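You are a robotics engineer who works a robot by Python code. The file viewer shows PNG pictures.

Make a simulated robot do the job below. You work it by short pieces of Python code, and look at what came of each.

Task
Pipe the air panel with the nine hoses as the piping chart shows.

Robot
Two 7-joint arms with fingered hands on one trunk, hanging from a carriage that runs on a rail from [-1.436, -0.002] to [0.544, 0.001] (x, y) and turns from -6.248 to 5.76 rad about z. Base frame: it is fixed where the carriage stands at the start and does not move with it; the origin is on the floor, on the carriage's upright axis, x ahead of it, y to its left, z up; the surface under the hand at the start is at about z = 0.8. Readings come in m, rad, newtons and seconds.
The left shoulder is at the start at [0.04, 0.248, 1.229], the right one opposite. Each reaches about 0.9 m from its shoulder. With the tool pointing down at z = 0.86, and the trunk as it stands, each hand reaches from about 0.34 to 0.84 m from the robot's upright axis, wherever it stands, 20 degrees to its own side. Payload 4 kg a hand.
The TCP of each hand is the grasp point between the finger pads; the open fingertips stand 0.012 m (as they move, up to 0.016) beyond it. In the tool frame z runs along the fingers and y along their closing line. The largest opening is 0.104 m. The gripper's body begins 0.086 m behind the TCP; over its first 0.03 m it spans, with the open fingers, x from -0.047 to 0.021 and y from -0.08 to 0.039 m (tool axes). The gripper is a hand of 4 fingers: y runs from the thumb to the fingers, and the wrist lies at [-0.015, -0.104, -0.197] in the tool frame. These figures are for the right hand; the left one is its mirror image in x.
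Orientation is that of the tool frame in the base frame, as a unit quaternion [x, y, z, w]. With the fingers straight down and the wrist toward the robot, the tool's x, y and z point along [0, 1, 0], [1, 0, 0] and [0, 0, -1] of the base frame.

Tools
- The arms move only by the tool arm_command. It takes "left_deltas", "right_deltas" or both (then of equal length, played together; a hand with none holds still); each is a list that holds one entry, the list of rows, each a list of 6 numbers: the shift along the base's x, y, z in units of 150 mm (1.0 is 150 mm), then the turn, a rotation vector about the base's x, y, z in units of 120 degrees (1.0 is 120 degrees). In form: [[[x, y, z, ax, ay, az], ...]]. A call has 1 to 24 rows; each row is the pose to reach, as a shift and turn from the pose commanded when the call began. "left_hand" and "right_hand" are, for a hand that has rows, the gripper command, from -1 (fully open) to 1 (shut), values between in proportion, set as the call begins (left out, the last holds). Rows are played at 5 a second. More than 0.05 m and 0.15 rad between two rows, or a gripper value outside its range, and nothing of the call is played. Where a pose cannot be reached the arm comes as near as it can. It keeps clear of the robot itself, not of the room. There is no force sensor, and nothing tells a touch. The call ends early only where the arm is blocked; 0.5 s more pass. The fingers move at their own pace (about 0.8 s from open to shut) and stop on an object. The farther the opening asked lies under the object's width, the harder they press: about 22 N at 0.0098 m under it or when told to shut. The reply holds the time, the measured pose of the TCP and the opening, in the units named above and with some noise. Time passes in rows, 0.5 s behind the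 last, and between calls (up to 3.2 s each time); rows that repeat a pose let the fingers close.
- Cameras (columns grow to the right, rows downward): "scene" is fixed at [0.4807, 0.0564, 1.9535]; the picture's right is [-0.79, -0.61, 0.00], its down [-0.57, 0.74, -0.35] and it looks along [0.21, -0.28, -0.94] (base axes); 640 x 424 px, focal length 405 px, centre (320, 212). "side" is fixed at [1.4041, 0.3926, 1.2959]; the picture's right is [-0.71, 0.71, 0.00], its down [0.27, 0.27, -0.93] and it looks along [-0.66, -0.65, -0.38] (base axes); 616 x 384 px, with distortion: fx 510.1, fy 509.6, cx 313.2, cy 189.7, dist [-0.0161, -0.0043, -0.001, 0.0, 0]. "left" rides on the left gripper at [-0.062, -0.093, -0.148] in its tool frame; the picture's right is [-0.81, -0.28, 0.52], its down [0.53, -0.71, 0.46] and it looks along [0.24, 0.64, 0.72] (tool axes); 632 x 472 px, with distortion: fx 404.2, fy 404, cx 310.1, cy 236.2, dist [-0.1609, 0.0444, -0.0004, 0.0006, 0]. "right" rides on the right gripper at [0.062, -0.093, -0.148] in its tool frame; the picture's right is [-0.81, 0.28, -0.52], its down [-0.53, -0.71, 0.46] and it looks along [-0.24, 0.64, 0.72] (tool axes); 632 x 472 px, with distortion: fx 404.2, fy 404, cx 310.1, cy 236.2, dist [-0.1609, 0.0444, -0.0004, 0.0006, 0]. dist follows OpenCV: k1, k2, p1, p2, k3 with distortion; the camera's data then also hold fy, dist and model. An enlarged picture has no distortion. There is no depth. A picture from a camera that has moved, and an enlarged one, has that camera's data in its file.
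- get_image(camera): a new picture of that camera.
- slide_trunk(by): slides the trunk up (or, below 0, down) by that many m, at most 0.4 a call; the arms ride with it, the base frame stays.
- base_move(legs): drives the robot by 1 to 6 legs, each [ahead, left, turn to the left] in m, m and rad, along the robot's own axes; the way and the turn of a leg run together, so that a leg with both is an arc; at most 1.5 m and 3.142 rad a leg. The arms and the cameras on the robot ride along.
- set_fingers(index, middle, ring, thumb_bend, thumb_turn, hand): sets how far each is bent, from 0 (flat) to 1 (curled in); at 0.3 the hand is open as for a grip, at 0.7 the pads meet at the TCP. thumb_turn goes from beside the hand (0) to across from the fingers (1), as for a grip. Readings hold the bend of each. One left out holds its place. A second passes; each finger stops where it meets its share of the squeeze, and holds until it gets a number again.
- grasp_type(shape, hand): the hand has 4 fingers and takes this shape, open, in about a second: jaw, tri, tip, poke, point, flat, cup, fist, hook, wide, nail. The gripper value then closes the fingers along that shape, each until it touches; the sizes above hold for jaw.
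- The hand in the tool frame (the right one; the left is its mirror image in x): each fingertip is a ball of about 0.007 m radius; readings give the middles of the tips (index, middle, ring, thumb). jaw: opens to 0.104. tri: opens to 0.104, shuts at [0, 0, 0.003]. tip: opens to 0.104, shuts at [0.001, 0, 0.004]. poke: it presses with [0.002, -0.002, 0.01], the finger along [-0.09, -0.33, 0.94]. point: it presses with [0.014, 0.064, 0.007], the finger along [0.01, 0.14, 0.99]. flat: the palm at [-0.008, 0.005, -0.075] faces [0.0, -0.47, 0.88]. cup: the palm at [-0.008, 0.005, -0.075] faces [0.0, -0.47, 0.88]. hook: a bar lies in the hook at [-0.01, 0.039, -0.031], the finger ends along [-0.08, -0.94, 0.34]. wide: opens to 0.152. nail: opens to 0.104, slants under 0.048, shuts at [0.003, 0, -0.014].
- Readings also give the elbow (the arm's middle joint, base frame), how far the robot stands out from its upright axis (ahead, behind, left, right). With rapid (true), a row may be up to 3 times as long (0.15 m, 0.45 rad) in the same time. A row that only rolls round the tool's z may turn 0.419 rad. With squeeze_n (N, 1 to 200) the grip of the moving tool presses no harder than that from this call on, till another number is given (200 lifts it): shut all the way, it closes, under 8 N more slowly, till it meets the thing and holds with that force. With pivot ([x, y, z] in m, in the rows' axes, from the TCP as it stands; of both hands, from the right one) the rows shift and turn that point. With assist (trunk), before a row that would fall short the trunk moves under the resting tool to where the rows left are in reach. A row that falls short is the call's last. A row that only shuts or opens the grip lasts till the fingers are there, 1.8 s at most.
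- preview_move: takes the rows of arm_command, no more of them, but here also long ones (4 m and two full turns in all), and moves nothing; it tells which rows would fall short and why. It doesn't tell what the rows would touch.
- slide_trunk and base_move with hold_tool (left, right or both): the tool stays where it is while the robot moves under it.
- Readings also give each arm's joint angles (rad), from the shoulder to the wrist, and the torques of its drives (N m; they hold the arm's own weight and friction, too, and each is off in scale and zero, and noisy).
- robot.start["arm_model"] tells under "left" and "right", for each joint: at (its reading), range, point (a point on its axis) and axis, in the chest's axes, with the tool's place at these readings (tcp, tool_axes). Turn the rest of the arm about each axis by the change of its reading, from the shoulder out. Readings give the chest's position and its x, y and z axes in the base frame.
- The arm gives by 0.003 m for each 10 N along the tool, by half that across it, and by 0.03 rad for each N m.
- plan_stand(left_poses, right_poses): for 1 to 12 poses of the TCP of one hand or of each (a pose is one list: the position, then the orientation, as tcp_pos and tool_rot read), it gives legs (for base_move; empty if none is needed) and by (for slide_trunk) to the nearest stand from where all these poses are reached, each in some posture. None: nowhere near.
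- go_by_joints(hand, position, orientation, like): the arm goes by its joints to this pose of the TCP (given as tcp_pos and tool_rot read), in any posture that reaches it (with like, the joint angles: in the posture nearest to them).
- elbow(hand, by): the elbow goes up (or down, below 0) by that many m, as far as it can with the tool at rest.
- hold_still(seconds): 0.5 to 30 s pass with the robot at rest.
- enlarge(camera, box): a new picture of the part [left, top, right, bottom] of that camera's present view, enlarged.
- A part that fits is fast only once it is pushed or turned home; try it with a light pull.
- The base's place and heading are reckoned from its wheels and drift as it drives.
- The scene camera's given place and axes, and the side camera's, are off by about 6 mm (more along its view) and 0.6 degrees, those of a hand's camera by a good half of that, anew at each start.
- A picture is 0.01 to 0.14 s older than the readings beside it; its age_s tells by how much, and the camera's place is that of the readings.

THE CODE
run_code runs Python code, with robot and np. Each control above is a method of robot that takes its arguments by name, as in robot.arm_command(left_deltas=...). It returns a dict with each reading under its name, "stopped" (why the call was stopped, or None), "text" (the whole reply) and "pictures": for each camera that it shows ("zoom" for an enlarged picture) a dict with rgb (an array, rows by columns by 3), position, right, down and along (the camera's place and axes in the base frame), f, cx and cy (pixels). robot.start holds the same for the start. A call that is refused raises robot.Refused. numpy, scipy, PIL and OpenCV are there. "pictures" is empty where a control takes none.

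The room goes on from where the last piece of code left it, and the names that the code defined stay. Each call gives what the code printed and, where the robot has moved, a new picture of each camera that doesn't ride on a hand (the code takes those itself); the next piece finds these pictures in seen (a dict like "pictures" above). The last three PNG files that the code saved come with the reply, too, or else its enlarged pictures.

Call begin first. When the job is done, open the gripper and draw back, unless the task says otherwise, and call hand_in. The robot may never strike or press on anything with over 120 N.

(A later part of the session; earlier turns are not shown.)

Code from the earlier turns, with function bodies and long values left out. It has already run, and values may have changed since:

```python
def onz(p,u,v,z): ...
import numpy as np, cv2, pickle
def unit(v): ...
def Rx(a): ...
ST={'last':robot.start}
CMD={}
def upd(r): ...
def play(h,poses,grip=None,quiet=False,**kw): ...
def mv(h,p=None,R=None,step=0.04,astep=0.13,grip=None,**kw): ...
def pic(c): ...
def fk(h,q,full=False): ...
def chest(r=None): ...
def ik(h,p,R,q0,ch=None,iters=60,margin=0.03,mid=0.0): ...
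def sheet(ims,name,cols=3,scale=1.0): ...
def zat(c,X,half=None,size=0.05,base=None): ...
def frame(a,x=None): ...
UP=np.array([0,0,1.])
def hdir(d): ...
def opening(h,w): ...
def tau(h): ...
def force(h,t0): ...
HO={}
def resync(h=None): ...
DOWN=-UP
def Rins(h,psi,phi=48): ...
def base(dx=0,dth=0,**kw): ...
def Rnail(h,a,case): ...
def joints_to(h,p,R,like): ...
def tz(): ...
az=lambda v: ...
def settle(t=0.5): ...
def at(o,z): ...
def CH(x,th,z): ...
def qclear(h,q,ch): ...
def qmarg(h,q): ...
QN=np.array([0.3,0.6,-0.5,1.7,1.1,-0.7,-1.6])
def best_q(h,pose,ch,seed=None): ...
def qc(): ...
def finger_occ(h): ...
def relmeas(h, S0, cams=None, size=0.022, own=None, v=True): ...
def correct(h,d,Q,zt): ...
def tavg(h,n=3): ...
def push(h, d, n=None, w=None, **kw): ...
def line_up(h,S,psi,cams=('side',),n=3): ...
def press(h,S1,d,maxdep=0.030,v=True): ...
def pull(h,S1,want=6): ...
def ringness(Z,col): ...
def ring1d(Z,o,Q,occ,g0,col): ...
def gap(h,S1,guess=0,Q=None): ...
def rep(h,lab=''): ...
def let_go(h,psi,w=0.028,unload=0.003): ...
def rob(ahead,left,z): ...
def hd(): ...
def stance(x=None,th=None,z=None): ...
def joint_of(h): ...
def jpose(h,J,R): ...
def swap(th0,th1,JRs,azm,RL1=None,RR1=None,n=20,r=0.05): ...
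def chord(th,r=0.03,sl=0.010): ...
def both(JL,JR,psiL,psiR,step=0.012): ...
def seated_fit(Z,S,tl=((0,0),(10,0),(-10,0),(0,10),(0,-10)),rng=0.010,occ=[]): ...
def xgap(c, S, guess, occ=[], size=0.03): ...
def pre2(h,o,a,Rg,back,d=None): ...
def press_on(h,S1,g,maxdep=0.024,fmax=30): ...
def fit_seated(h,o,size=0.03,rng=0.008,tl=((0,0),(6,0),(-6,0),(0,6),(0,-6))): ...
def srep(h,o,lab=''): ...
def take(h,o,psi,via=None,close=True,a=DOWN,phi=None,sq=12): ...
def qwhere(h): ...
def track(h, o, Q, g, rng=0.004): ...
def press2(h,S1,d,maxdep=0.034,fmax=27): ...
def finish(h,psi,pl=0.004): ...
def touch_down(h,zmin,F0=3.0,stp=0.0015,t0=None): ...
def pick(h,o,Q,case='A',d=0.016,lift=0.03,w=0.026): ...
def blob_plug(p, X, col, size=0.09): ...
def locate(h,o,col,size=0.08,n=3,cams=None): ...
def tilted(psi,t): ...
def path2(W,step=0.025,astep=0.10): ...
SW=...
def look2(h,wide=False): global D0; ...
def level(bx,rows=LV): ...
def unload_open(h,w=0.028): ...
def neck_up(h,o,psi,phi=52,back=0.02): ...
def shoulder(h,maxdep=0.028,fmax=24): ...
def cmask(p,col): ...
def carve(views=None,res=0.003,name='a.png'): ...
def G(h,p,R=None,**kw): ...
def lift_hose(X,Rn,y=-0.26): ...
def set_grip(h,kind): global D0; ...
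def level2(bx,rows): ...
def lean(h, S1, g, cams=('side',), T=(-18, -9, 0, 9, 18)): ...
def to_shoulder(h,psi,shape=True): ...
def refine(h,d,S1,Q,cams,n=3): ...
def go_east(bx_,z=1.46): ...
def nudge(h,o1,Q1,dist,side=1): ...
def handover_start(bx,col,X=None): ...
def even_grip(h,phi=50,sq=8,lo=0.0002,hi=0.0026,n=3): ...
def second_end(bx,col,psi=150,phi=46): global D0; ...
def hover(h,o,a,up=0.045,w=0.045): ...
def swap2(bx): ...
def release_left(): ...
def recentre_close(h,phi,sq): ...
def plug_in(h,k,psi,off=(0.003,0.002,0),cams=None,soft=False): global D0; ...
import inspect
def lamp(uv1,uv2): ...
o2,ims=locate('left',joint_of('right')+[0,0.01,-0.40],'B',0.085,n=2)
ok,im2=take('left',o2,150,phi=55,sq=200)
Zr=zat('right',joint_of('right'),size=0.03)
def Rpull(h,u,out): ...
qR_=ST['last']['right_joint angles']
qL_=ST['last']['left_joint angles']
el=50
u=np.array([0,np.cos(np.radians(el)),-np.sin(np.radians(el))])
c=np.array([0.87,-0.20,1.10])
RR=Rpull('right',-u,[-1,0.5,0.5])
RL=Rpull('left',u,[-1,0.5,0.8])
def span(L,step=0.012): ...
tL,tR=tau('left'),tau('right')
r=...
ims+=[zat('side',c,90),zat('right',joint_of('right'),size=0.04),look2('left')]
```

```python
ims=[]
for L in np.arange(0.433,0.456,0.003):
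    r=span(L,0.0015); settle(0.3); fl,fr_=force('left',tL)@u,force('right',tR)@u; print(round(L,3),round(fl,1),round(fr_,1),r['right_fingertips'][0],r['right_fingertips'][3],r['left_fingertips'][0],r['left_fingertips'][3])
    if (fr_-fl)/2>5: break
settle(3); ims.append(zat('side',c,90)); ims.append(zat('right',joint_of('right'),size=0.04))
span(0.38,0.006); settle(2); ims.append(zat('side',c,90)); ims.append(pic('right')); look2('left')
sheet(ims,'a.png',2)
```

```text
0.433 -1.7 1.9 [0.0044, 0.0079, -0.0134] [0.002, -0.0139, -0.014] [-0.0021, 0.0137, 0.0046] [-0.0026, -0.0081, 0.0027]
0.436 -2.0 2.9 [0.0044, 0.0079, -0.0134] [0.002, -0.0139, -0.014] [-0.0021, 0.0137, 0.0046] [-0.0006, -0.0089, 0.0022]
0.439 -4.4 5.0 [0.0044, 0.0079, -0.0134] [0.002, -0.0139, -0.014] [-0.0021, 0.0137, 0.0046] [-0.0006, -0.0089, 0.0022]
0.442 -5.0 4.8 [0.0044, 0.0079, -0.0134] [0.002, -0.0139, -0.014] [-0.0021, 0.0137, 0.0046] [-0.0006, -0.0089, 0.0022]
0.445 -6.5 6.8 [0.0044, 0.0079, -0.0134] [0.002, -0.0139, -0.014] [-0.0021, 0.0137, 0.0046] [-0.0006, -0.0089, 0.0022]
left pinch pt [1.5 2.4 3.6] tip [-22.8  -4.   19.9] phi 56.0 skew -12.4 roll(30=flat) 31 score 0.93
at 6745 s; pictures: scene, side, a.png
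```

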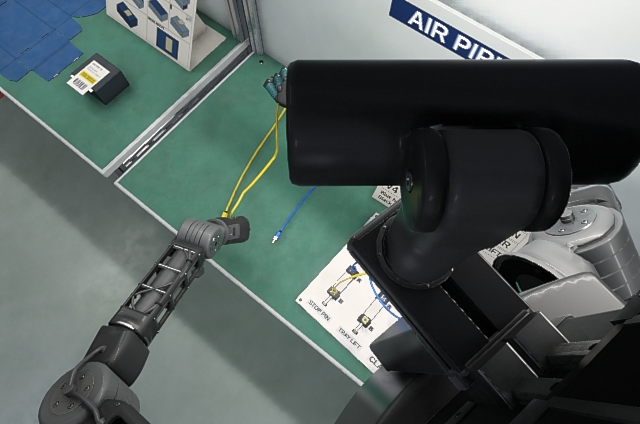

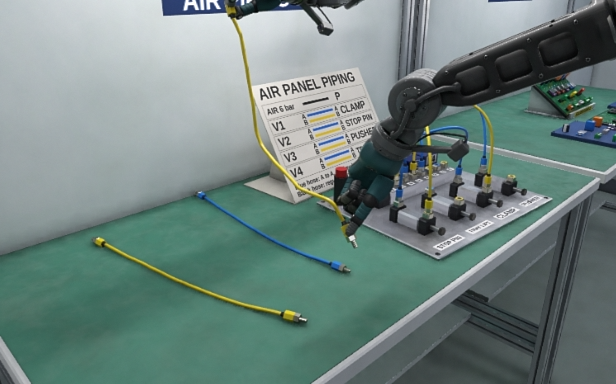

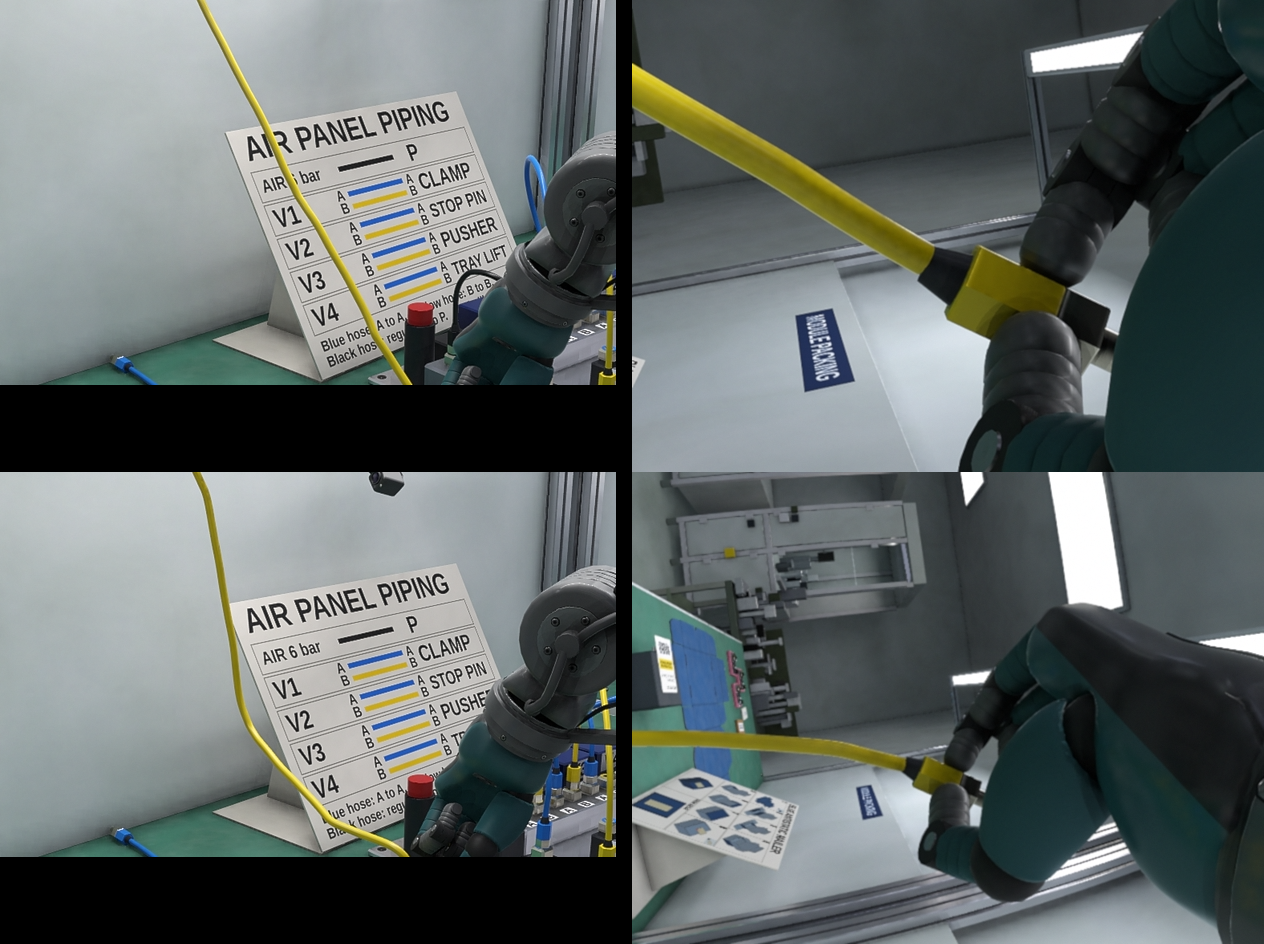

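```python
print(SW)
qL_=ST['last']['left_joint angles']; res=[]
for el_ in (30,50,70):
    for a_ in range(-180,180,30):
        a=np.r_[hdir(a_)[:2]*np.cos(np.radians(el_)),np.sin(np.radians(el_))]
        for oz in range(0,360,30):
            F_=frame(a,UP); out=F_[:,0]*np.cos(np.radians(oz))+F_[:,1]*np.sin(np.radians(oz))
            if out@hdir(150)<-0.2: continue
            pose=jpose('left',[0.88,-0.20,1.34],Rpull('left',a,out))
            for sd in (qL_,[1.0,0.2,-1.2,1.5,0.3,-1.0,1.4]):
                q,e_=ik('left',*pose,sd,ch=CH(0.316,-14,1.47),iters=40)
                if e_<0.001: res.append((round(qmarg('left',q),2),el_,a_,np.round(out,2).tolist(),np.round(q,2).tolist()))
for el_ in (30,50,70):
    for r_ in sorted([r_ for r_ in res if r_[1]==el_],reverse=True)[:7]: print(r_)
```

```text
[([0.52, -0.36, 1.01], 195, 8, [0.62, -0.21, 1.335], 78, -30), ([0.45, -0.365, 1.06], 208, 14, [0.67, -0.13, 1.24], 62, -22), ([0.42, -0.36, 1.12], 215, 18, [0.68, -0.1, 1.13], 55, -12), ([0.44, -0.32, 1.22], 215, 22, [0.64, -0.12, 1.03], 55, -5), ([0.46, -0.29, 1.305], 215, 25, [0.56, -0.19, 1.0], 55, 0)]
(0.9, 30, -120, [0.25, 0.43, 0.87], [1.46, 0.6, -1.48, 1.61, 1.65, -0.57, 1.27])
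(0.87, 30, -150, [-0.22, 0.88, 0.43], [0.85, 0.57, -1.1, 1.64, 0.53, 0.23, 1.5])
(0.84, 30, 30, [0.12, 0.65, -0.75], [1.04, 0.44, -1.61, 1.56, -1.49, -0.87, -0.51])
(0.83, 30, -120, [0.25, 0.43, 0.87], [1.01, 0.43, -0.86, 1.61, 1.28, -0.96, 1.21])
(0.77, 30, 0, [0.25, 0.87, -0.43], [0.93, 0.62, -1.23, 1.75, -0.93, -0.05, -1.14])
(0.73, 30, -150, [0.13, 0.65, 0.75], [1.09, 0.56, -1.13, 1.52, 2.13, -0.53, 0.2])
(0.73, 30, -180, [-0.0, 1.0, 0.0], [0.91, 0.33, -1.22, 1.11, 0.48, 1.04, 1.64])
(0.86, 50, 0, [0.38, 0.87, -0.32], [1.08, 0.62, -1.46, 1.65, -1.93, -0.3, -0.36])
(0.86, 50, -120, [0.38, 0.66, 0.64], [0.88, 0.46, -0.83, 1.58, 1.59, -0.72, 1.06])
(0.86, 50, -150, [-0.1, 0.94, 0.32], [0.67, 0.48, -0.93, 1.65, 0.53, 0.19, 1.67])
(0.85, 50, 30, [0.32, 0.76, -0.56], [1.15, 0.47, -1.71, 1.49, -1.68, -0.86, -0.55])
(0.85, 50, -30, [0.5, 0.87, -0.0], [1.24, 0.67, -1.48, 1.67, -0.61, 0.16, -1.72])
(0.78, 50, -90, [0.5, 0.66, 0.56], [0.83, 0.38, -0.7, 1.6, 1.35, -0.93, 1.52])
(0.77, 50, -180, [-0.0, 1.0, 0.0], [0.75, 0.37, -1.06, 1.33, 0.56, 0.74, 1.75])
(0.82, 70, 0, [0.47, 0.87, -0.17], [1.29, 0.58, -1.75, 1.53, -1.94, -0.58, -0.53])
(0.8, 70, -90, [0.5, 0.81, 0.3], [0.72, 0.4, -0.73, 1.56, 1.81, -0.6, 1.1])
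(0.78, 70, -120, [0.47, 0.81, 0.34], [0.77, 0.43, -0.81, 1.51, 2.08, -0.56, 0.72])
(0.77, 70, -60, [0.52, 0.84, 0.17], [0.65, 0.37, -0.66, 1.58, 1.73, -0.61, 1.28])
(0.75, 70, -30, [0.5, 0.87, -0.0], [1.41, 0.61, -1.81, 1.58, -2.02, -0.44, -0.45])
(0.75, 70, -150, [-0.03, 0.98, 0.17], [0.5, 0.35, -0.77, 1.68, 0.53, 0.11, 1.83])
(0.73, 70, 30, [0.45, 0.84, -0.3], [1.28, 0.49, -1.83, 1.43, -1.83, -0.84, -0.62])
at 6745 s; pictures: none, as the robot has not moved
```

```python
uL=unit([-0.15,1,-0.15]); RL2=Rpull('left',uL,[-0.7,0.3,1]); RR2=Rnail('right',hdir(-85),'A')@Rx(-12)
JL2=np.array([0.875,-0.115,0.832]); JR2=np.array([0.925,-0.49,0.835])
for x_,th,z_ in ((0.32,-14,1.40),(0.40,-14,1.40),(0.40,-14,1.45),(0.44,-20,1.42)):
    print(x_,th,z_,best_q('left',jpose('left',JL2,RL2),CH(x_,th,z_),ST['last']['left_joint angles']),best_q('right',jpose('right',JR2,RR2),CH(x_,th,z_),ST['last']['right_joint angles']))
p,R=jpose('left',JL2,RL2); print(p,R, [np.round(p+R@np.array(f),3) for f in ST['last']['left_fingertips']])
```

```text
0.32 -14 1.4 ([1.11, -0.09, -1.94, 0.62, 1.6, -1.18, -1.43], np.float64(0.0396), 0.31, 0.145) ([1.14, 0.38, -2.45, 0.49, 0.96, 0.32, 1.18], np.float64(0.037), 0.11, 0.061)
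0.4 -14 1.4 ([1.02, -0.1, -1.79, 0.72, 1.35, -1.25, -1.29], np.float64(0.0), 0.3, 0.131) ([0.96, 0.7, -1.82, 0.81, 0.48, 0.16, 1.05], np.float64(0.0001), 0.74, 0.031)
0.4 -14 1.45 ([0.88, -0.35, -1.78, 0.18, 1.38, -1.14, -1.56], np.float64(0.0028), 0.05, 0.133) ([0.81, 0.42, -1.63, 0.28, 0.15, 0.39, 1.25], np.float64(0.0002), 0.25, 0.052)
0.44 -20 1.42 ([0.98, 0.09, -1.8, 1.0, 1.28, -1.21, -1.07], np.float64(0.0001), 0.49, 0.131) ([0.94, 0.6, -1.83, 0.75, 0.43, 0.19, 1.04], np.float64(0.0001), 0.72, 0.036)
[ 0.8723 -0.1     0.8343] [[ 0.6159 -0.6949  0.3711]
 [-0.7641 -0.4124  0.496 ]
 [-0.1916 -0.589  -0.7851]] [array([ 0.863, -0.102,  0.823]), array([ 0.856, -0.134,  0.88 ]), array([ 0.866, -0.15 ,  0.884]), array([ 0.879, -0.097,  0.838])]
at 6745 s; pictures: none, as the robot has not moved
```

```python
JL2=np.array([0.875,-0.105,0.828]); JR2=np.array([0.935,-0.475,0.83]); RL2=Rpull('left',uL,[-0.45,0.3,1]); RR2=Rnail('right',hdir(-90),'A')@Rx(-8)
base(dx=0.11,hold_tool='both'); print(ST['last']['robot x, y, heading'],qc(),ST['last']['left_joint angles'],ST['last']['right_joint angles'])
r=path2([(jpose('left',JL2+UP*0.11,RL2),jpose('right',JR2+UP*0.13,RR2))],step=0.012,astep=0.05); print(qc(),r['left_joint angles'],r['right_joint angles'],qwhere('right'))
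stance(None,None,1.39); print(joint_of('left'),joint_of('right'),qwhere('right'))
sheet([pic('left'),pic('right')],'a.png',2)
```

```text
[0.4209, 0.0005, -0.241] [0.241, 0.045] [0.922, 0.588, -1.7, 1.716, 0.754, -0.726, -0.915] [0.265, 1.21, -0.812, 2.334, -0.754, -0.723, 0.888]
[0.238, 0.075] [1.031, 0.01, -1.676, 0.89, 1.435, -1.391, -1.347] [0.869, 0.904, -1.478, 1.215, 0.89, -0.234, 0.489] [(0.075, [0.514, -0.52, 1.327], 0.06, 2), (0.082, [0.61, -0.518, 1.262], 0.055, 3), (0.085, [0.706, -0.515, 1.196], 0.055, 4)]
stance [0.4209, 0.0005, -0.241] 1.3895 [0.16, 0.05]
[ 0.8744 -0.1065  0.86  ] [ 0.9344 -0.476   0.88  ] [(0.05, [0.706, -0.515, 1.117], 0.055, 4), (0.075, [0.514, -0.52, 1.249], 0.06, 2), (0.082, [0.61, -0.517, 1.183], 0.055, 3)]
at 6758 s; pictures: scene, side, a.png
```

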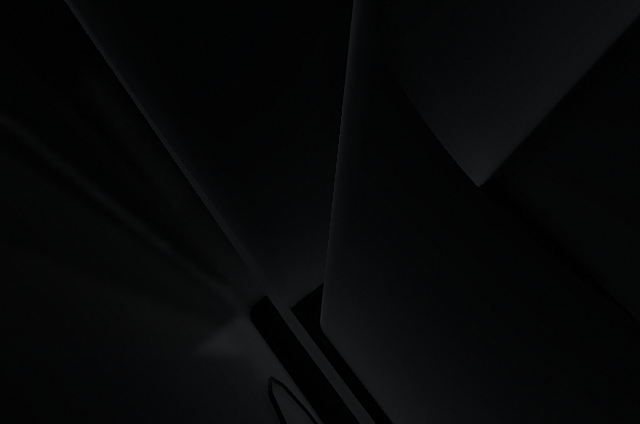

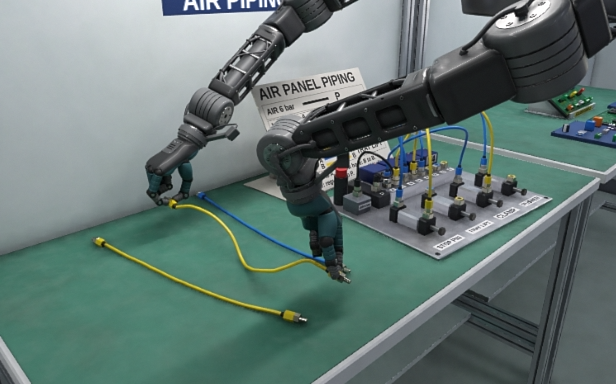

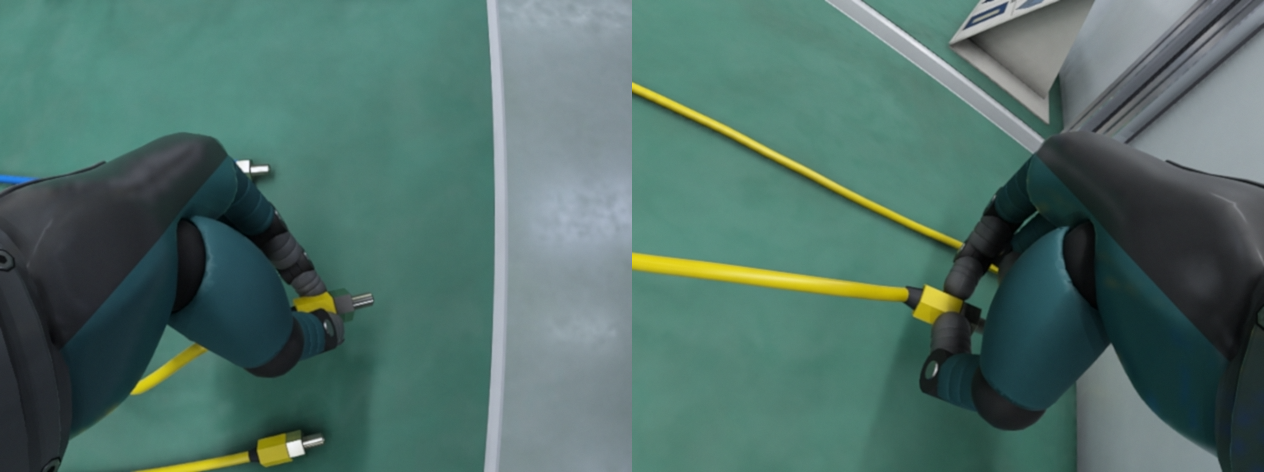

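```python
RR3=Rnail('right',hdir(-90),'A')
r=G('right',*jpose('right',[0.955,-0.495,0.86],RR3),step=0.006); print(qwhere('right'),r['right_joint angles'])
stance(None,None,1.36); print(qwhere('right'),joint_of('right'),joint_of('left'))
r=G('right',CMD['right'][0]+DOWN*0.012,step=0.004); print(qwhere('right'))
play('right',[CMD['right']]*4,grip=opening('right',0.03)); G('right',CMD['right'][0]+[0,0.0,0.06],step=0.012)
r=G('left',CMD['left'][0]+DOWN*0.008,step=0.004); x,R=CMD['left']; print([np.round(x+R@np.array(f),3) for f in r['left_fingertips']])
play('left',[CMD['left']]*3,grip=opening('left',0.017)); play('left',[CMD['left']]*3,grip=opening('left',0.024)); G('left',CMD['left'][0]+[0,0.0,0.06],step=0.012)
sheet([pic('left'),pic('right')],'a.png',2)
```

```text
[(0.069, [0.85, -0.531, 1.046], 0.055, 5), (0.079, [0.753, -0.518, 1.116], 0.055, 4), (0.087, [0.904, -0.528, 0.989], 0.04, 7)] [1.004, 0.745, -1.648, 0.922, 1.566, -0.304, -0.082]
stance [0.4209, 0.0005, -0.241] 1.3605 [0.13, 0.066]
[(0.066, [0.661, -0.507, 1.155], 0.055, 3), (0.067, [0.85, -0.533, 1.015], 0.055, 5), (0.071, [0.754, -0.52, 1.086], 0.055, 4)] [ 0.9556 -0.4941  0.831 ] [ 0.8744 -0.1051  0.8286]
[(0.062, [0.663, -0.502, 1.145], 0.055, 3), (0.067, [0.85, -0.533, 1.004], 0.055, 5), (0.07, [0.755, -0.517, 1.076], 0.055, 4)]
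[array([ 0.863, -0.092,  0.815]), array([ 0.864, -0.122,  0.872]), array([ 0.874, -0.138,  0.874]), array([ 0.88 , -0.085,  0.826])]
at 6770 s; pictures: scene, side, a.png
```

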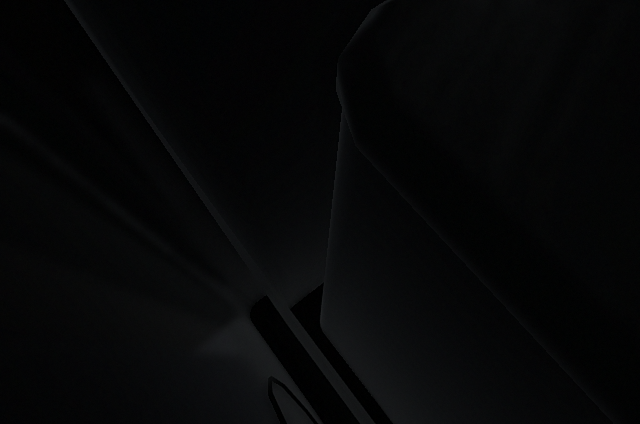

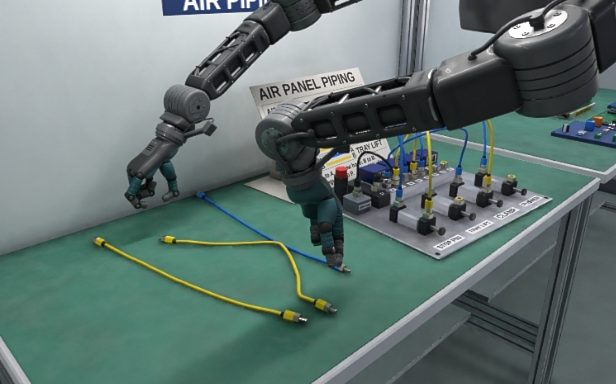

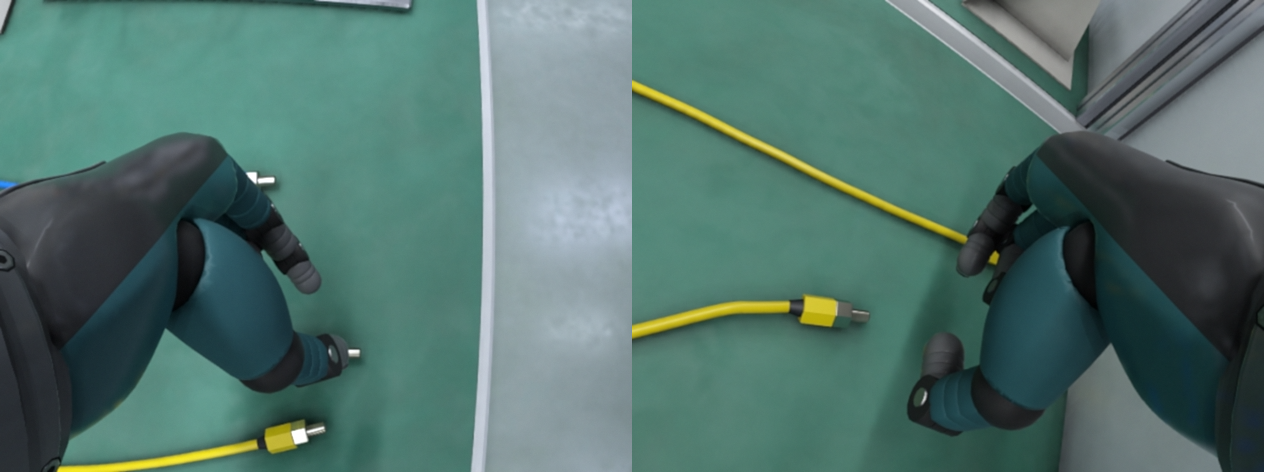

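```python
stance(None,None,1.46)
r=G('right',[0.88,-0.36,1.12],Rins('right',190,60),step=0.03,astep=0.12); print(r['right_joint angles'])
r=G('right',rob(0.44,-0.20,1.27),Rins('right',hd()+196,48),step=0.035); print(r['right_joint angles'],r['right_elbow'],qc())
r=G('left',[0.85,-0.06,1.03],Rins('left',150,55),step=0.03,astep=0.12); print(r['left_joint angles'])
upd(robot.grasp_type(shape='nail',hand='left')); upd(robot.grasp_type(shape='tri',hand='right'))
Z1=zat('side',[0.89,-0.09,0.807],45); sheet([Z1],'a.png',1)
```

```text
stance [0.421, 0.0005, -0.241] 1.4594999999999998 [0.282, 0.068]
[1.527, 1.22, -2.175, 1.782, 0.145, 0.49, -0.239]
[2.215, 1.569, -2.379, 2.372, -1.234, 0.503, 1.518] [0.3549, -0.5732, 1.455] [0.283, 0.022]
[0.503, 0.902, -1.309, 2.026, 0.314, -0.255, -0.714]
at 6783 s; pictures: scene, side, a.png
```

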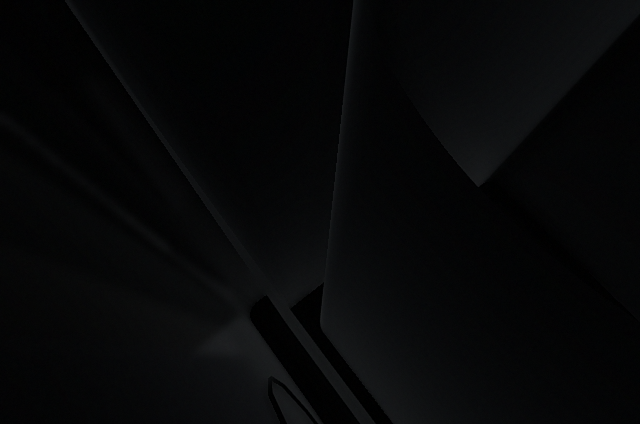

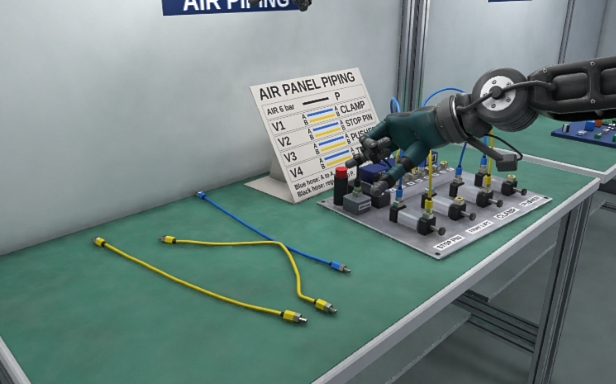

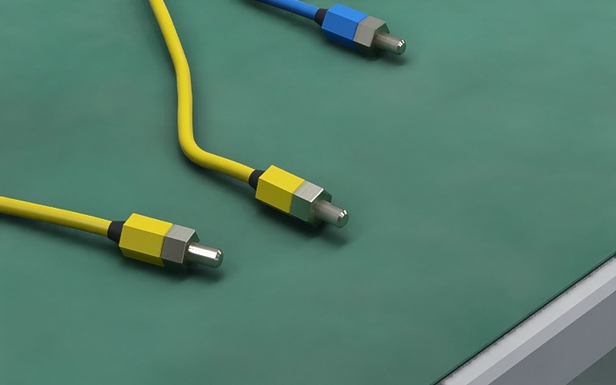

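```python
r=upd(robot.elbow(hand='right',by=-0.2)); resync('right'); print(r['right_joint angles'],r['right_elbow'],qc())
print(best_q('right',(np.array([0.86,-0.30,1.25]),Rins('right',182,48)),chest()))
```

```text
[2.218, 1.569, -2.374, 2.372, -1.227, 0.51, 1.518] [0.353, -0.574, 1.4531] [0.25, 0.023]
([0.25, 0.97, -0.24, 2.18, 1.5, -1.01, -1.51], np.float64(0.0), 0.33, 0.071)
at 6788 s; pictures: scene, side
```

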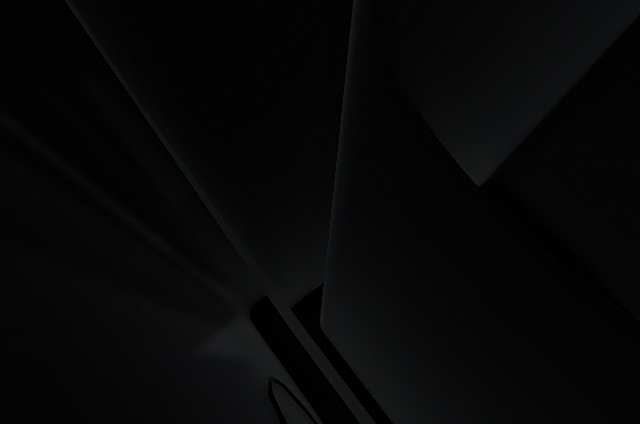

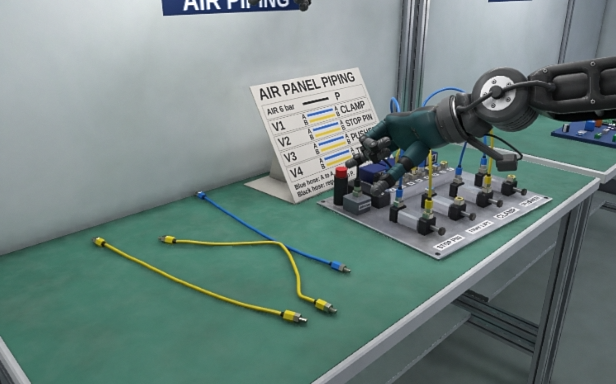

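```python
q0=np.array(ST['last']['right_joint angles']); 
tgt=(np.array([0.90,-0.26,1.22]),Rins('right',182,48)); q1,e_=ik('right',*tgt,QN); print(np.round(q1,2),e_)
for th in (-14,5,20):
    ch=CH(0.421,th,tz()); L=[]
    for t in np.linspace(0,1,11):
        q=q0+(q1-q0)*t; x,T=fk('right',q); L.append((round(qclear('right',q,ch),3),np.round(ch[0]+ch[1]@x,2).tolist()))
    print(th,L)
```

```text
[ 0.37  0.79 -0.41  2.08  1.32 -1.02 -1.48] 0.00015513038830181785
-14 [(np.float64(0.022), [0.8, -0.3, 1.27]), (np.float64(0.02), [0.83, -0.28, 1.31]), (np.float64(0.019), [0.86, -0.26, 1.34]), (np.float64(0.02), [0.89, -0.25, 1.37]), (np.float64(0.023), [0.92, -0.24, 1.39]), (np.float64(0.029), [0.95, -0.25, 1.39]), (np.float64(0.038), [0.96, -0.26, 1.37]), (np.float64(0.05), [0.97, -0.27, 1.34]), (np.float64(0.064), [0.96, -0.27, 1.3]), (np.float64(0.082), [0.93, -0.27, 1.25]), (np.float64(0.102), [0.9, -0.26, 1.22])]
5 [(np.float64(0.031), [0.87, -0.16, 1.27]), (np.float64(0.036), [0.9, -0.13, 1.31]), (np.float64(0.043), [0.92, -0.1, 1.34]), (np.float64(0.053), [0.95, -0.08, 1.37]), (np.float64(0.065), [0.97, -0.07, 1.39]), (np.float64(0.077), [1.0, -0.07, 1.39]), (np.float64(0.09), [1.02, -0.07, 1.37]), (np.float64(0.103), [1.02, -0.08, 1.34]), (np.float64(0.116), [1.01, -0.08, 1.3]), (np.float64(0.128), [0.99, -0.09, 1.25]), (np.float64(0.141), [0.96, -0.09, 1.22])]
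20 [(np.float64(0.081), [0.9, -0.04, 1.27]), (np.float64(0.092), [0.91, -0.0, 1.31]), (np.float64(0.106), [0.93, 0.03, 1.34]), (np.float64(0.122), [0.95, 0.06, 1.37]), (np.float64(0.139), [0.97, 0.08, 1.39]), (np.float64(0.155), [1.0, 0.09, 1.39]), (np.float64(0.17), [1.01, 0.09, 1.37]), (np.float64(0.184), [1.02, 0.08, 1.34]), (np.float64(0.194), [1.02, 0.07, 1.3]), (np.float64(0.202), [0.99, 0.06, 1.25]), (np.float64(0.206), [0.96, 0.05, 1.22])]
at 6788 s; pictures: none, as the robot has not moved
```

```python
stance(None,20); print(qwhere('right'))
c_,C_=chest(); x,T=fk('right',q1); r=joints_to('right',c_+C_@x,C_@T,q1); print(r['right_joint angles'],qc())
r=G('right',rob(0.44,-0.20,1.27),Rins('right',hd()+196,48),step=0.035); print(r['right_joint angles'],r['right_elbow'],qc())
j=onz(Z1,298,198,0.807); t_=onz(Z1,342,218,0.807); k_=onz(Z1,258,181,0.807); print(j,az(t_-k_))
stance(0.38,-22,1.35); print(qwhere('right')); ST['col']='B'
o1,Q1,s,im=hover('left',j,unit((t_-k_)*[1,1,0])); print(o1,az(Q1[:,2]),s)
sheet([im,pic('left')],'a.png',2)
```

```text
stance [0.4225, -0.0037, 0.336] 1.4545 [0.332, 0.079]
[(0.079, [0.68, -0.516, 1.451], 0.06, 2), (0.168, [0.639, -0.427, 1.453], 0.06, 1), (0.185, [0.737, -0.415, 1.438], 0.055, 3)]
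[0.393, 0.82, -0.442, 2.086, 1.333, -0.988, -1.471] [0.333, 0.198]
[-0.059, 1.138, 0.059, 2.367, 1.621, -0.927, -1.492] [0.6649, -0.4899, 1.3219] [0.332, 0.104]
[ 0.8953 -0.0901  0.807 ] 97.9
stance [0.3804, -0.0001, -0.38] 1.3495 [0.137, 0.068]
[(0.068, [0.237, -0.527, 1.215], 0.06, 2), (0.101, [0.346, -0.499, 1.246], 0.055, 3), (0.13, [0.454, -0.47, 1.277], 0.055, 4)]
[0.297, 0.19, -0.78, 1.532, -0.279, -1.428, 1.3] [0.137, 0.068]
plug [ 0.8949 -0.0796  0.8073] moved [-0.3 10.5  0.3] axis [-0.07  1.    0.05] corner tilt 14 score 0.78
[ 0.8949 -0.0796  0.8073] 94.3 0.7827658499695573
at 6812 s; pictures: scene, side, a.png
```

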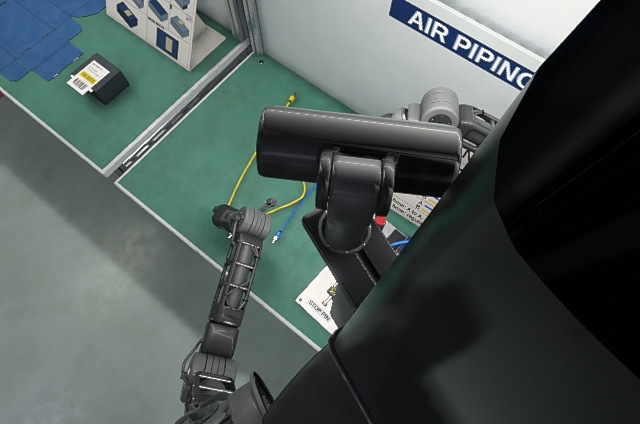

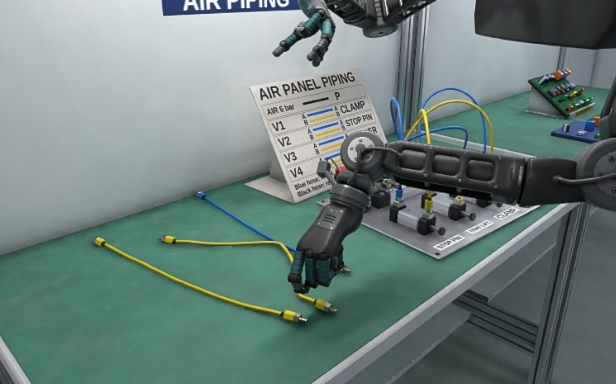

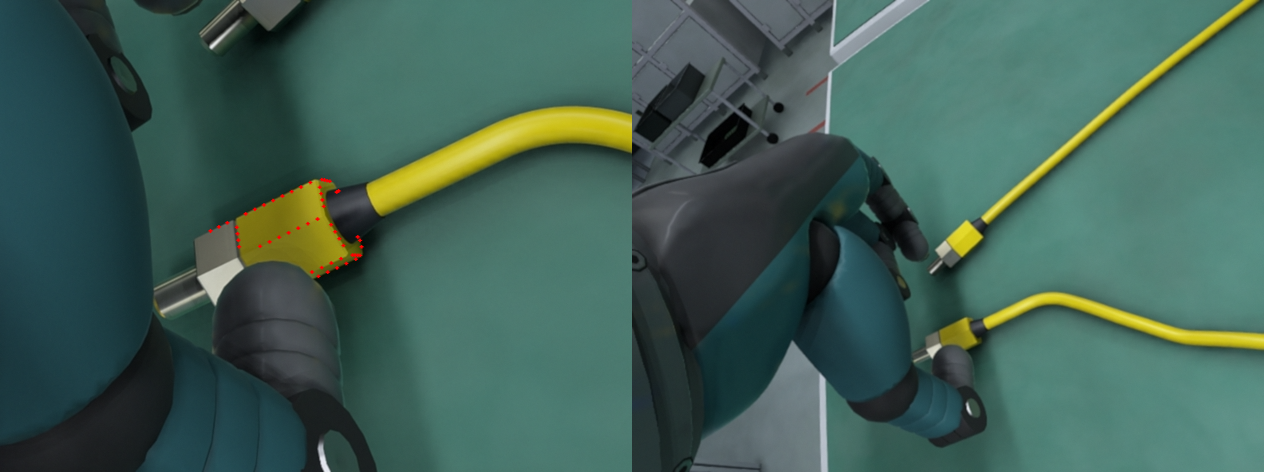

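```python
pick('left',o1,Q1,w=0.026)
sheet([pic('left'),zat('side',joint_of('left'),50)],'a.png',2); print(ST['last']['left_fingertips'])
```

```text
pick F [1.7 0.5 3.4] dz -0.7 opening 0.0113 0.0085
[[-0.0027, 0.0102, -0.0147], [0.0079, -0.0029, -0.0592], [0.0247, -0.0035, -0.0652], [-0.0017, -0.0127, -0.0161]]
at 6826 s; pictures: scene, side, a.png
```

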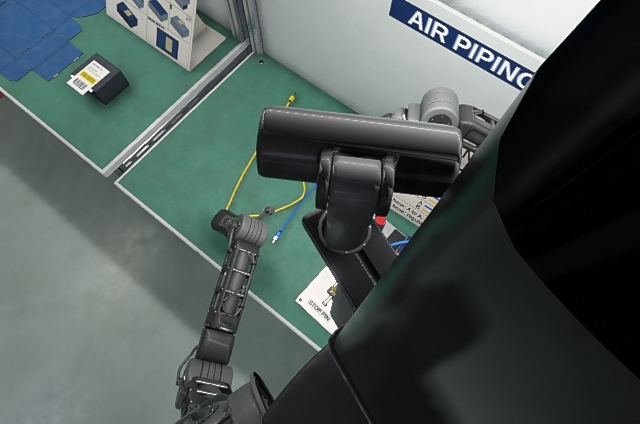

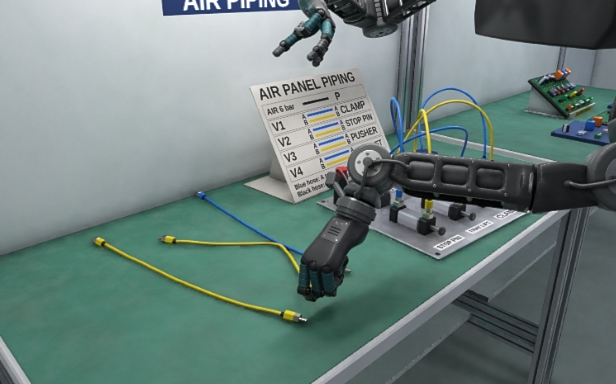

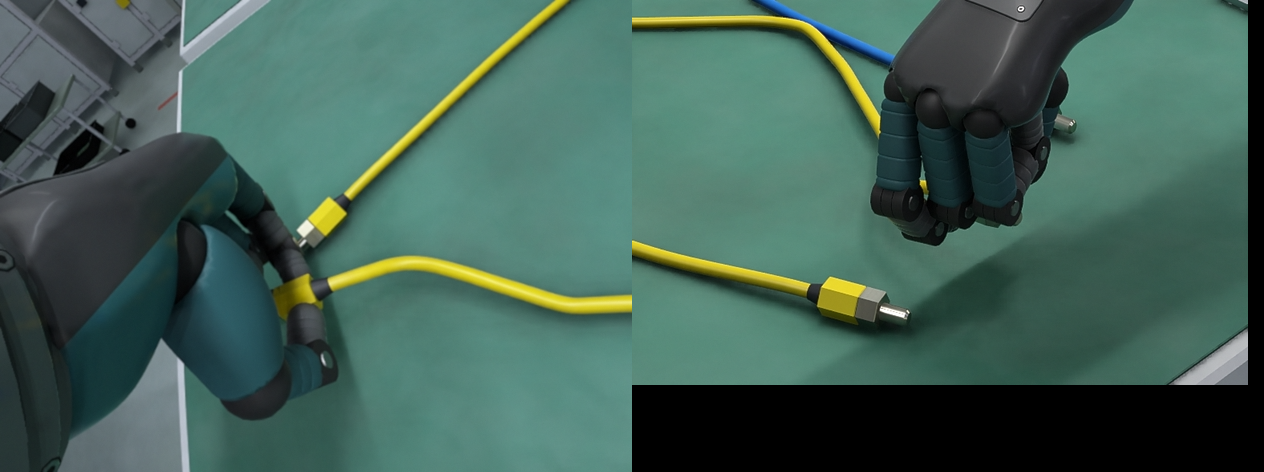

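```python
r=upd(robot.elbow(hand='right',by=-0.07)); resync('right'); print(r['right_elbow'])
bx=0.34
o2,ims=handover_start(bx,'B'); print(o2, qwhere('right'))
sheet(ims+[pic('left')],'a.png',3,scale=0.8)
```

```text
[0.2555, -0.4924, 1.148]
stance [0.3804, -0.0001, -0.38] 1.4505 [0.22, 0.104]
stance [0.3362, -0.0004, -0.244] 1.4495 [0.24, 0.091]
[1.571, -0.147, -1.524, 1.367, 0.311, -1.85, 1.616] 0.0079 [0.284, 0.134]
  [ 0.8668 -0.3378  0.9528] [0.0002, 0.0002]
  [ 0.8668 -0.3377  0.9528] [0.0002, 0.0002]
[ 0.8668 -0.3378  0.9348] [(0.141, [0.218, -0.45, 1.213], 0.06, 2), (0.141, [0.567, -0.459, 1.261], 0.055, 5), (0.144, [0.448, -0.456, 1.245], 0.055, 4)]
at 6860 s; pictures: scene, side, a.png
```

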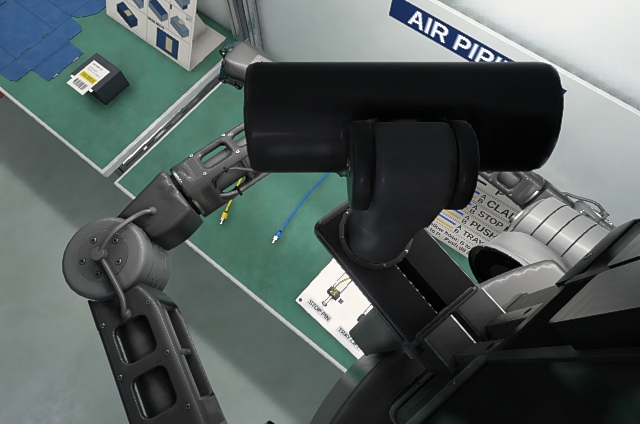

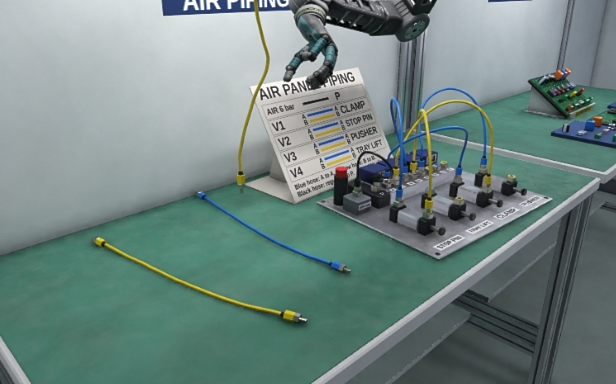

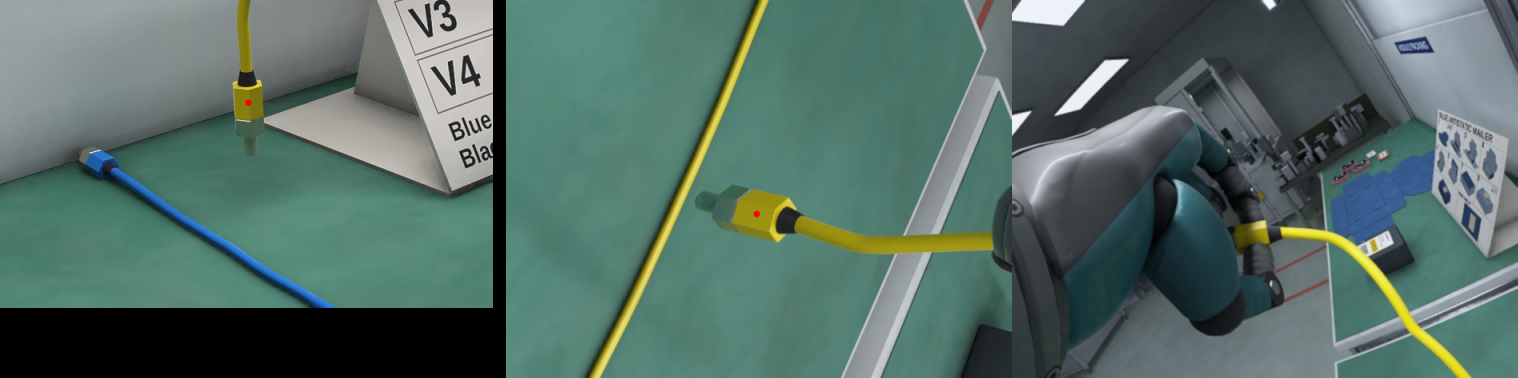

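```python
set_grip('right','tri')
ok,im2=take('right',o2,182,via=[-0.03,-0.02,0.06],phi=52,sq=10)
print(ok,ST['last']['right_fingertips'])
sheet(im2[-6:],'a.png',3,scale=0.8)
```

```text
[0.052, 0.49, -0.187, 1.569, 1.454, -0.958, -2.358] [0.319, 0.091]
air [ 0.8687 -0.3369  0.9389] moved [1.9 0.9 4. ] [-0.07 -0.03 -1.  ] score 0.78 corner az 58
spread [0. 0. 0.]
psi 176 o [ 0.8685 -0.337   0.9389] [-0.06 -0.03 -1.  ]
right pinch pt [-0.2 -2.8  1.8] tip [20.7 -2.3 19.7] phi 49.4 skew 1.0 roll(30=flat) 30 score 0.92
right pinch pt [-4.8  2.4 13.1] tip [15.3  5.2 31.6] phi 47.4 skew 5.8 roll(30=flat) 40 score 0.78
right pinch pt [-0.9  2.2  4.2] tip [19.2  5.1 22.7] phi 47.4 skew 6.1 roll(30=flat) 43 score 0.8
right pinch pt [-0.3  2.1  4.3] tip [19.8  5.2 22.8] phi 47.2 skew 6.4 roll(30=flat) 44 score 0.81
right pinch pt [-0.3  2.3  4.7] tip [20.   5.3 23. ] phi 47.9 skew 6.5 roll(30=flat) 44 score 0.81
False [[0.0089, 0.0196, 0.0037], [-0.0088, 0.019, 0.0037], [-0.0256, -0.007, -0.0557], [-0.0002, -0.0197, 0.0033]]
at 6877 s; pictures: scene, side, a.png
```

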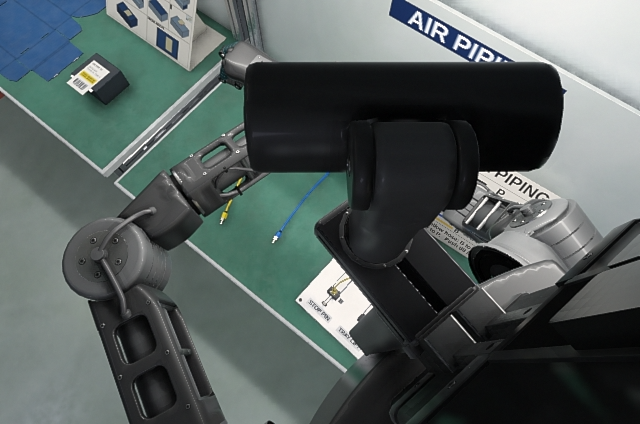

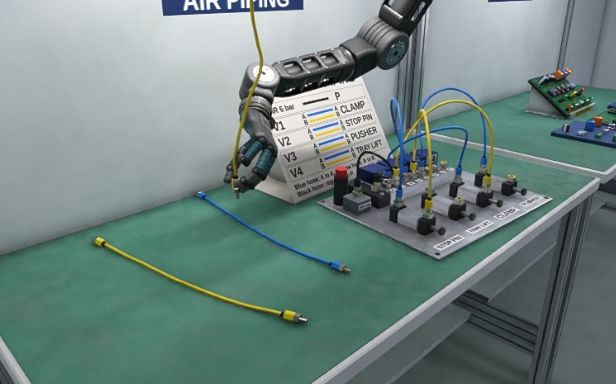

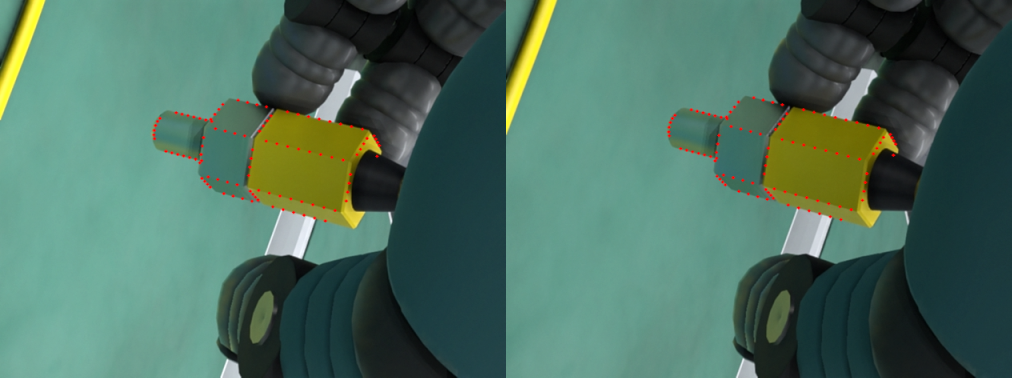

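```python
h='right'; x,R=CMD[h]
mv(h,x+hdir(176)*0.05+UP*0.005,step=0.006); settle(8)
o2,ims=locate('right',np.array([0.867,-0.338,0.95]),'B',0.06,n=2); print(o2)
P_=pic('right'); S_=zat('side',[0.87,-0.33,1.0],50)
ok,im2=take('right',o2,176,phi=58,sq=10)
print(ok,ST['last']['right_fingertips'])
sheet([P_,S_]+im2[-4:],'a.png',3,scale=0.8)
```

```text
[ 0.9231 -0.2898  1.    ] [0.0295, 0.0295]
  [ 0.9231 -0.2898  1.    ] [0.0295, 0.0295]
None
Traceback (most recent call last):
  File "code719", line 5, in <module>
    ok,im2=take('right',o2,176,phi=58,sq=10)
           ~~~~^^^^^^^^^^^^^^^^^^^^^^^^^^^^^
  File "code574", line 4, in pre2
    def pre2(h,o,a,Rg,back,d=None): return o-a*(D0 if d is None else d)-Rg@PIN[h]-Rg[:,2]*back
                                           ~^~~~~~~~~~~~~~~~~~~~~~~~~~~
TypeError: unsupported operand type(s) for -: 'NoneType' and 'float'
at 6888 s; pictures: scene, side, 10382_zoom.png, 10384_zoom.png, 10387_zoom.png
```

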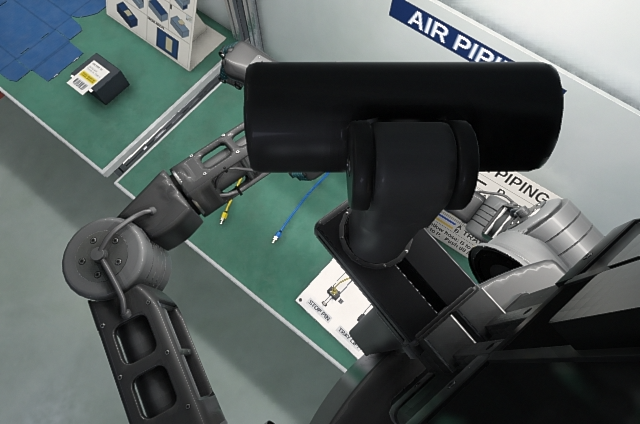

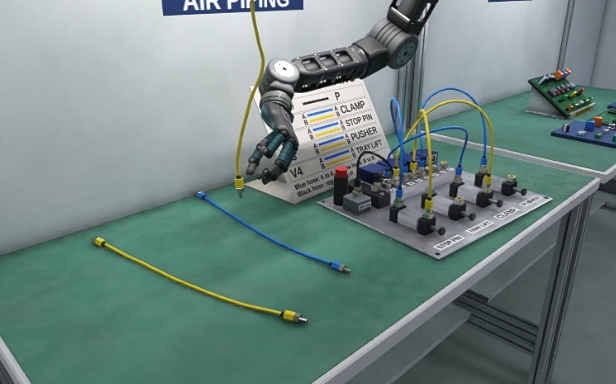

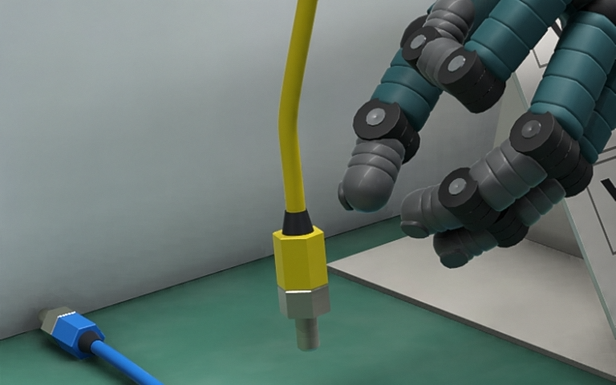

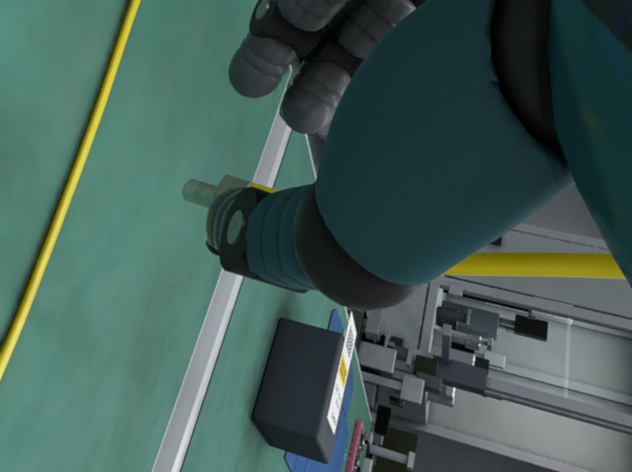

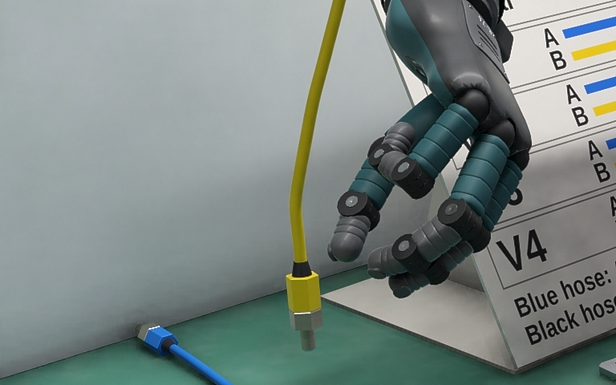

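```python
o2=np.array([0.8685,-0.337,0.936])
ok,im2=take('right',o2,176,phi=58,sq=10)
print(ok,ST['last']['right_fingertips'])
sheet(im2[-4:]+[zat('side',[0.87,-0.33,1.0],50)],'a.png',3,scale=0.8)
```

```text
[-0.052, 0.449, -0.157, 1.63, 1.445, -0.796, -2.41] [0.319, 0.098]
air [ 0.8786 -0.3265  0.936 ] moved [10.1 10.5 -0. ] [-0.03  0.09 -1.  ] score 0.78 corner az 11
spread [0. 0. 0.]
psi 194 o [ 0.8799 -0.3261  0.936 ] [ 0.05  0.11 -0.99]
right pinch pt [ 0.6 -3.5  1.5] tip [24.4 -4.  15.2] phi 60.2 skew -0.9 roll(30=flat) 30 score 0.8
right pinch pt [ 1.3 -0.1  2.4] tip [25.2 -0.6 16.1] phi 60.2 skew -1.0 roll(30=flat) 30 score 0.82
opening 0.0059 [[0.0081, 0.0089, 0.0036], [-0.0092, 0.0096, 0.0036], [-0.0249, -0.0041, -0.0665], [0.0012, -0.0102, 0.003]]
right pinch pt [ 5.7 -0.3  4.3] tip [29.  -5.2 18.1] phi 59.4 skew -10.2 roll(30=flat) 30 score 0.42
True [[0.0089, 0.0078, 0.0041], [-0.0077, 0.0116, 0.0042], [-0.0249, -0.0041, -0.0665], [0.0012, -0.0102, 0.003]]
at 6907 s; pictures: scene, side, a.png
```

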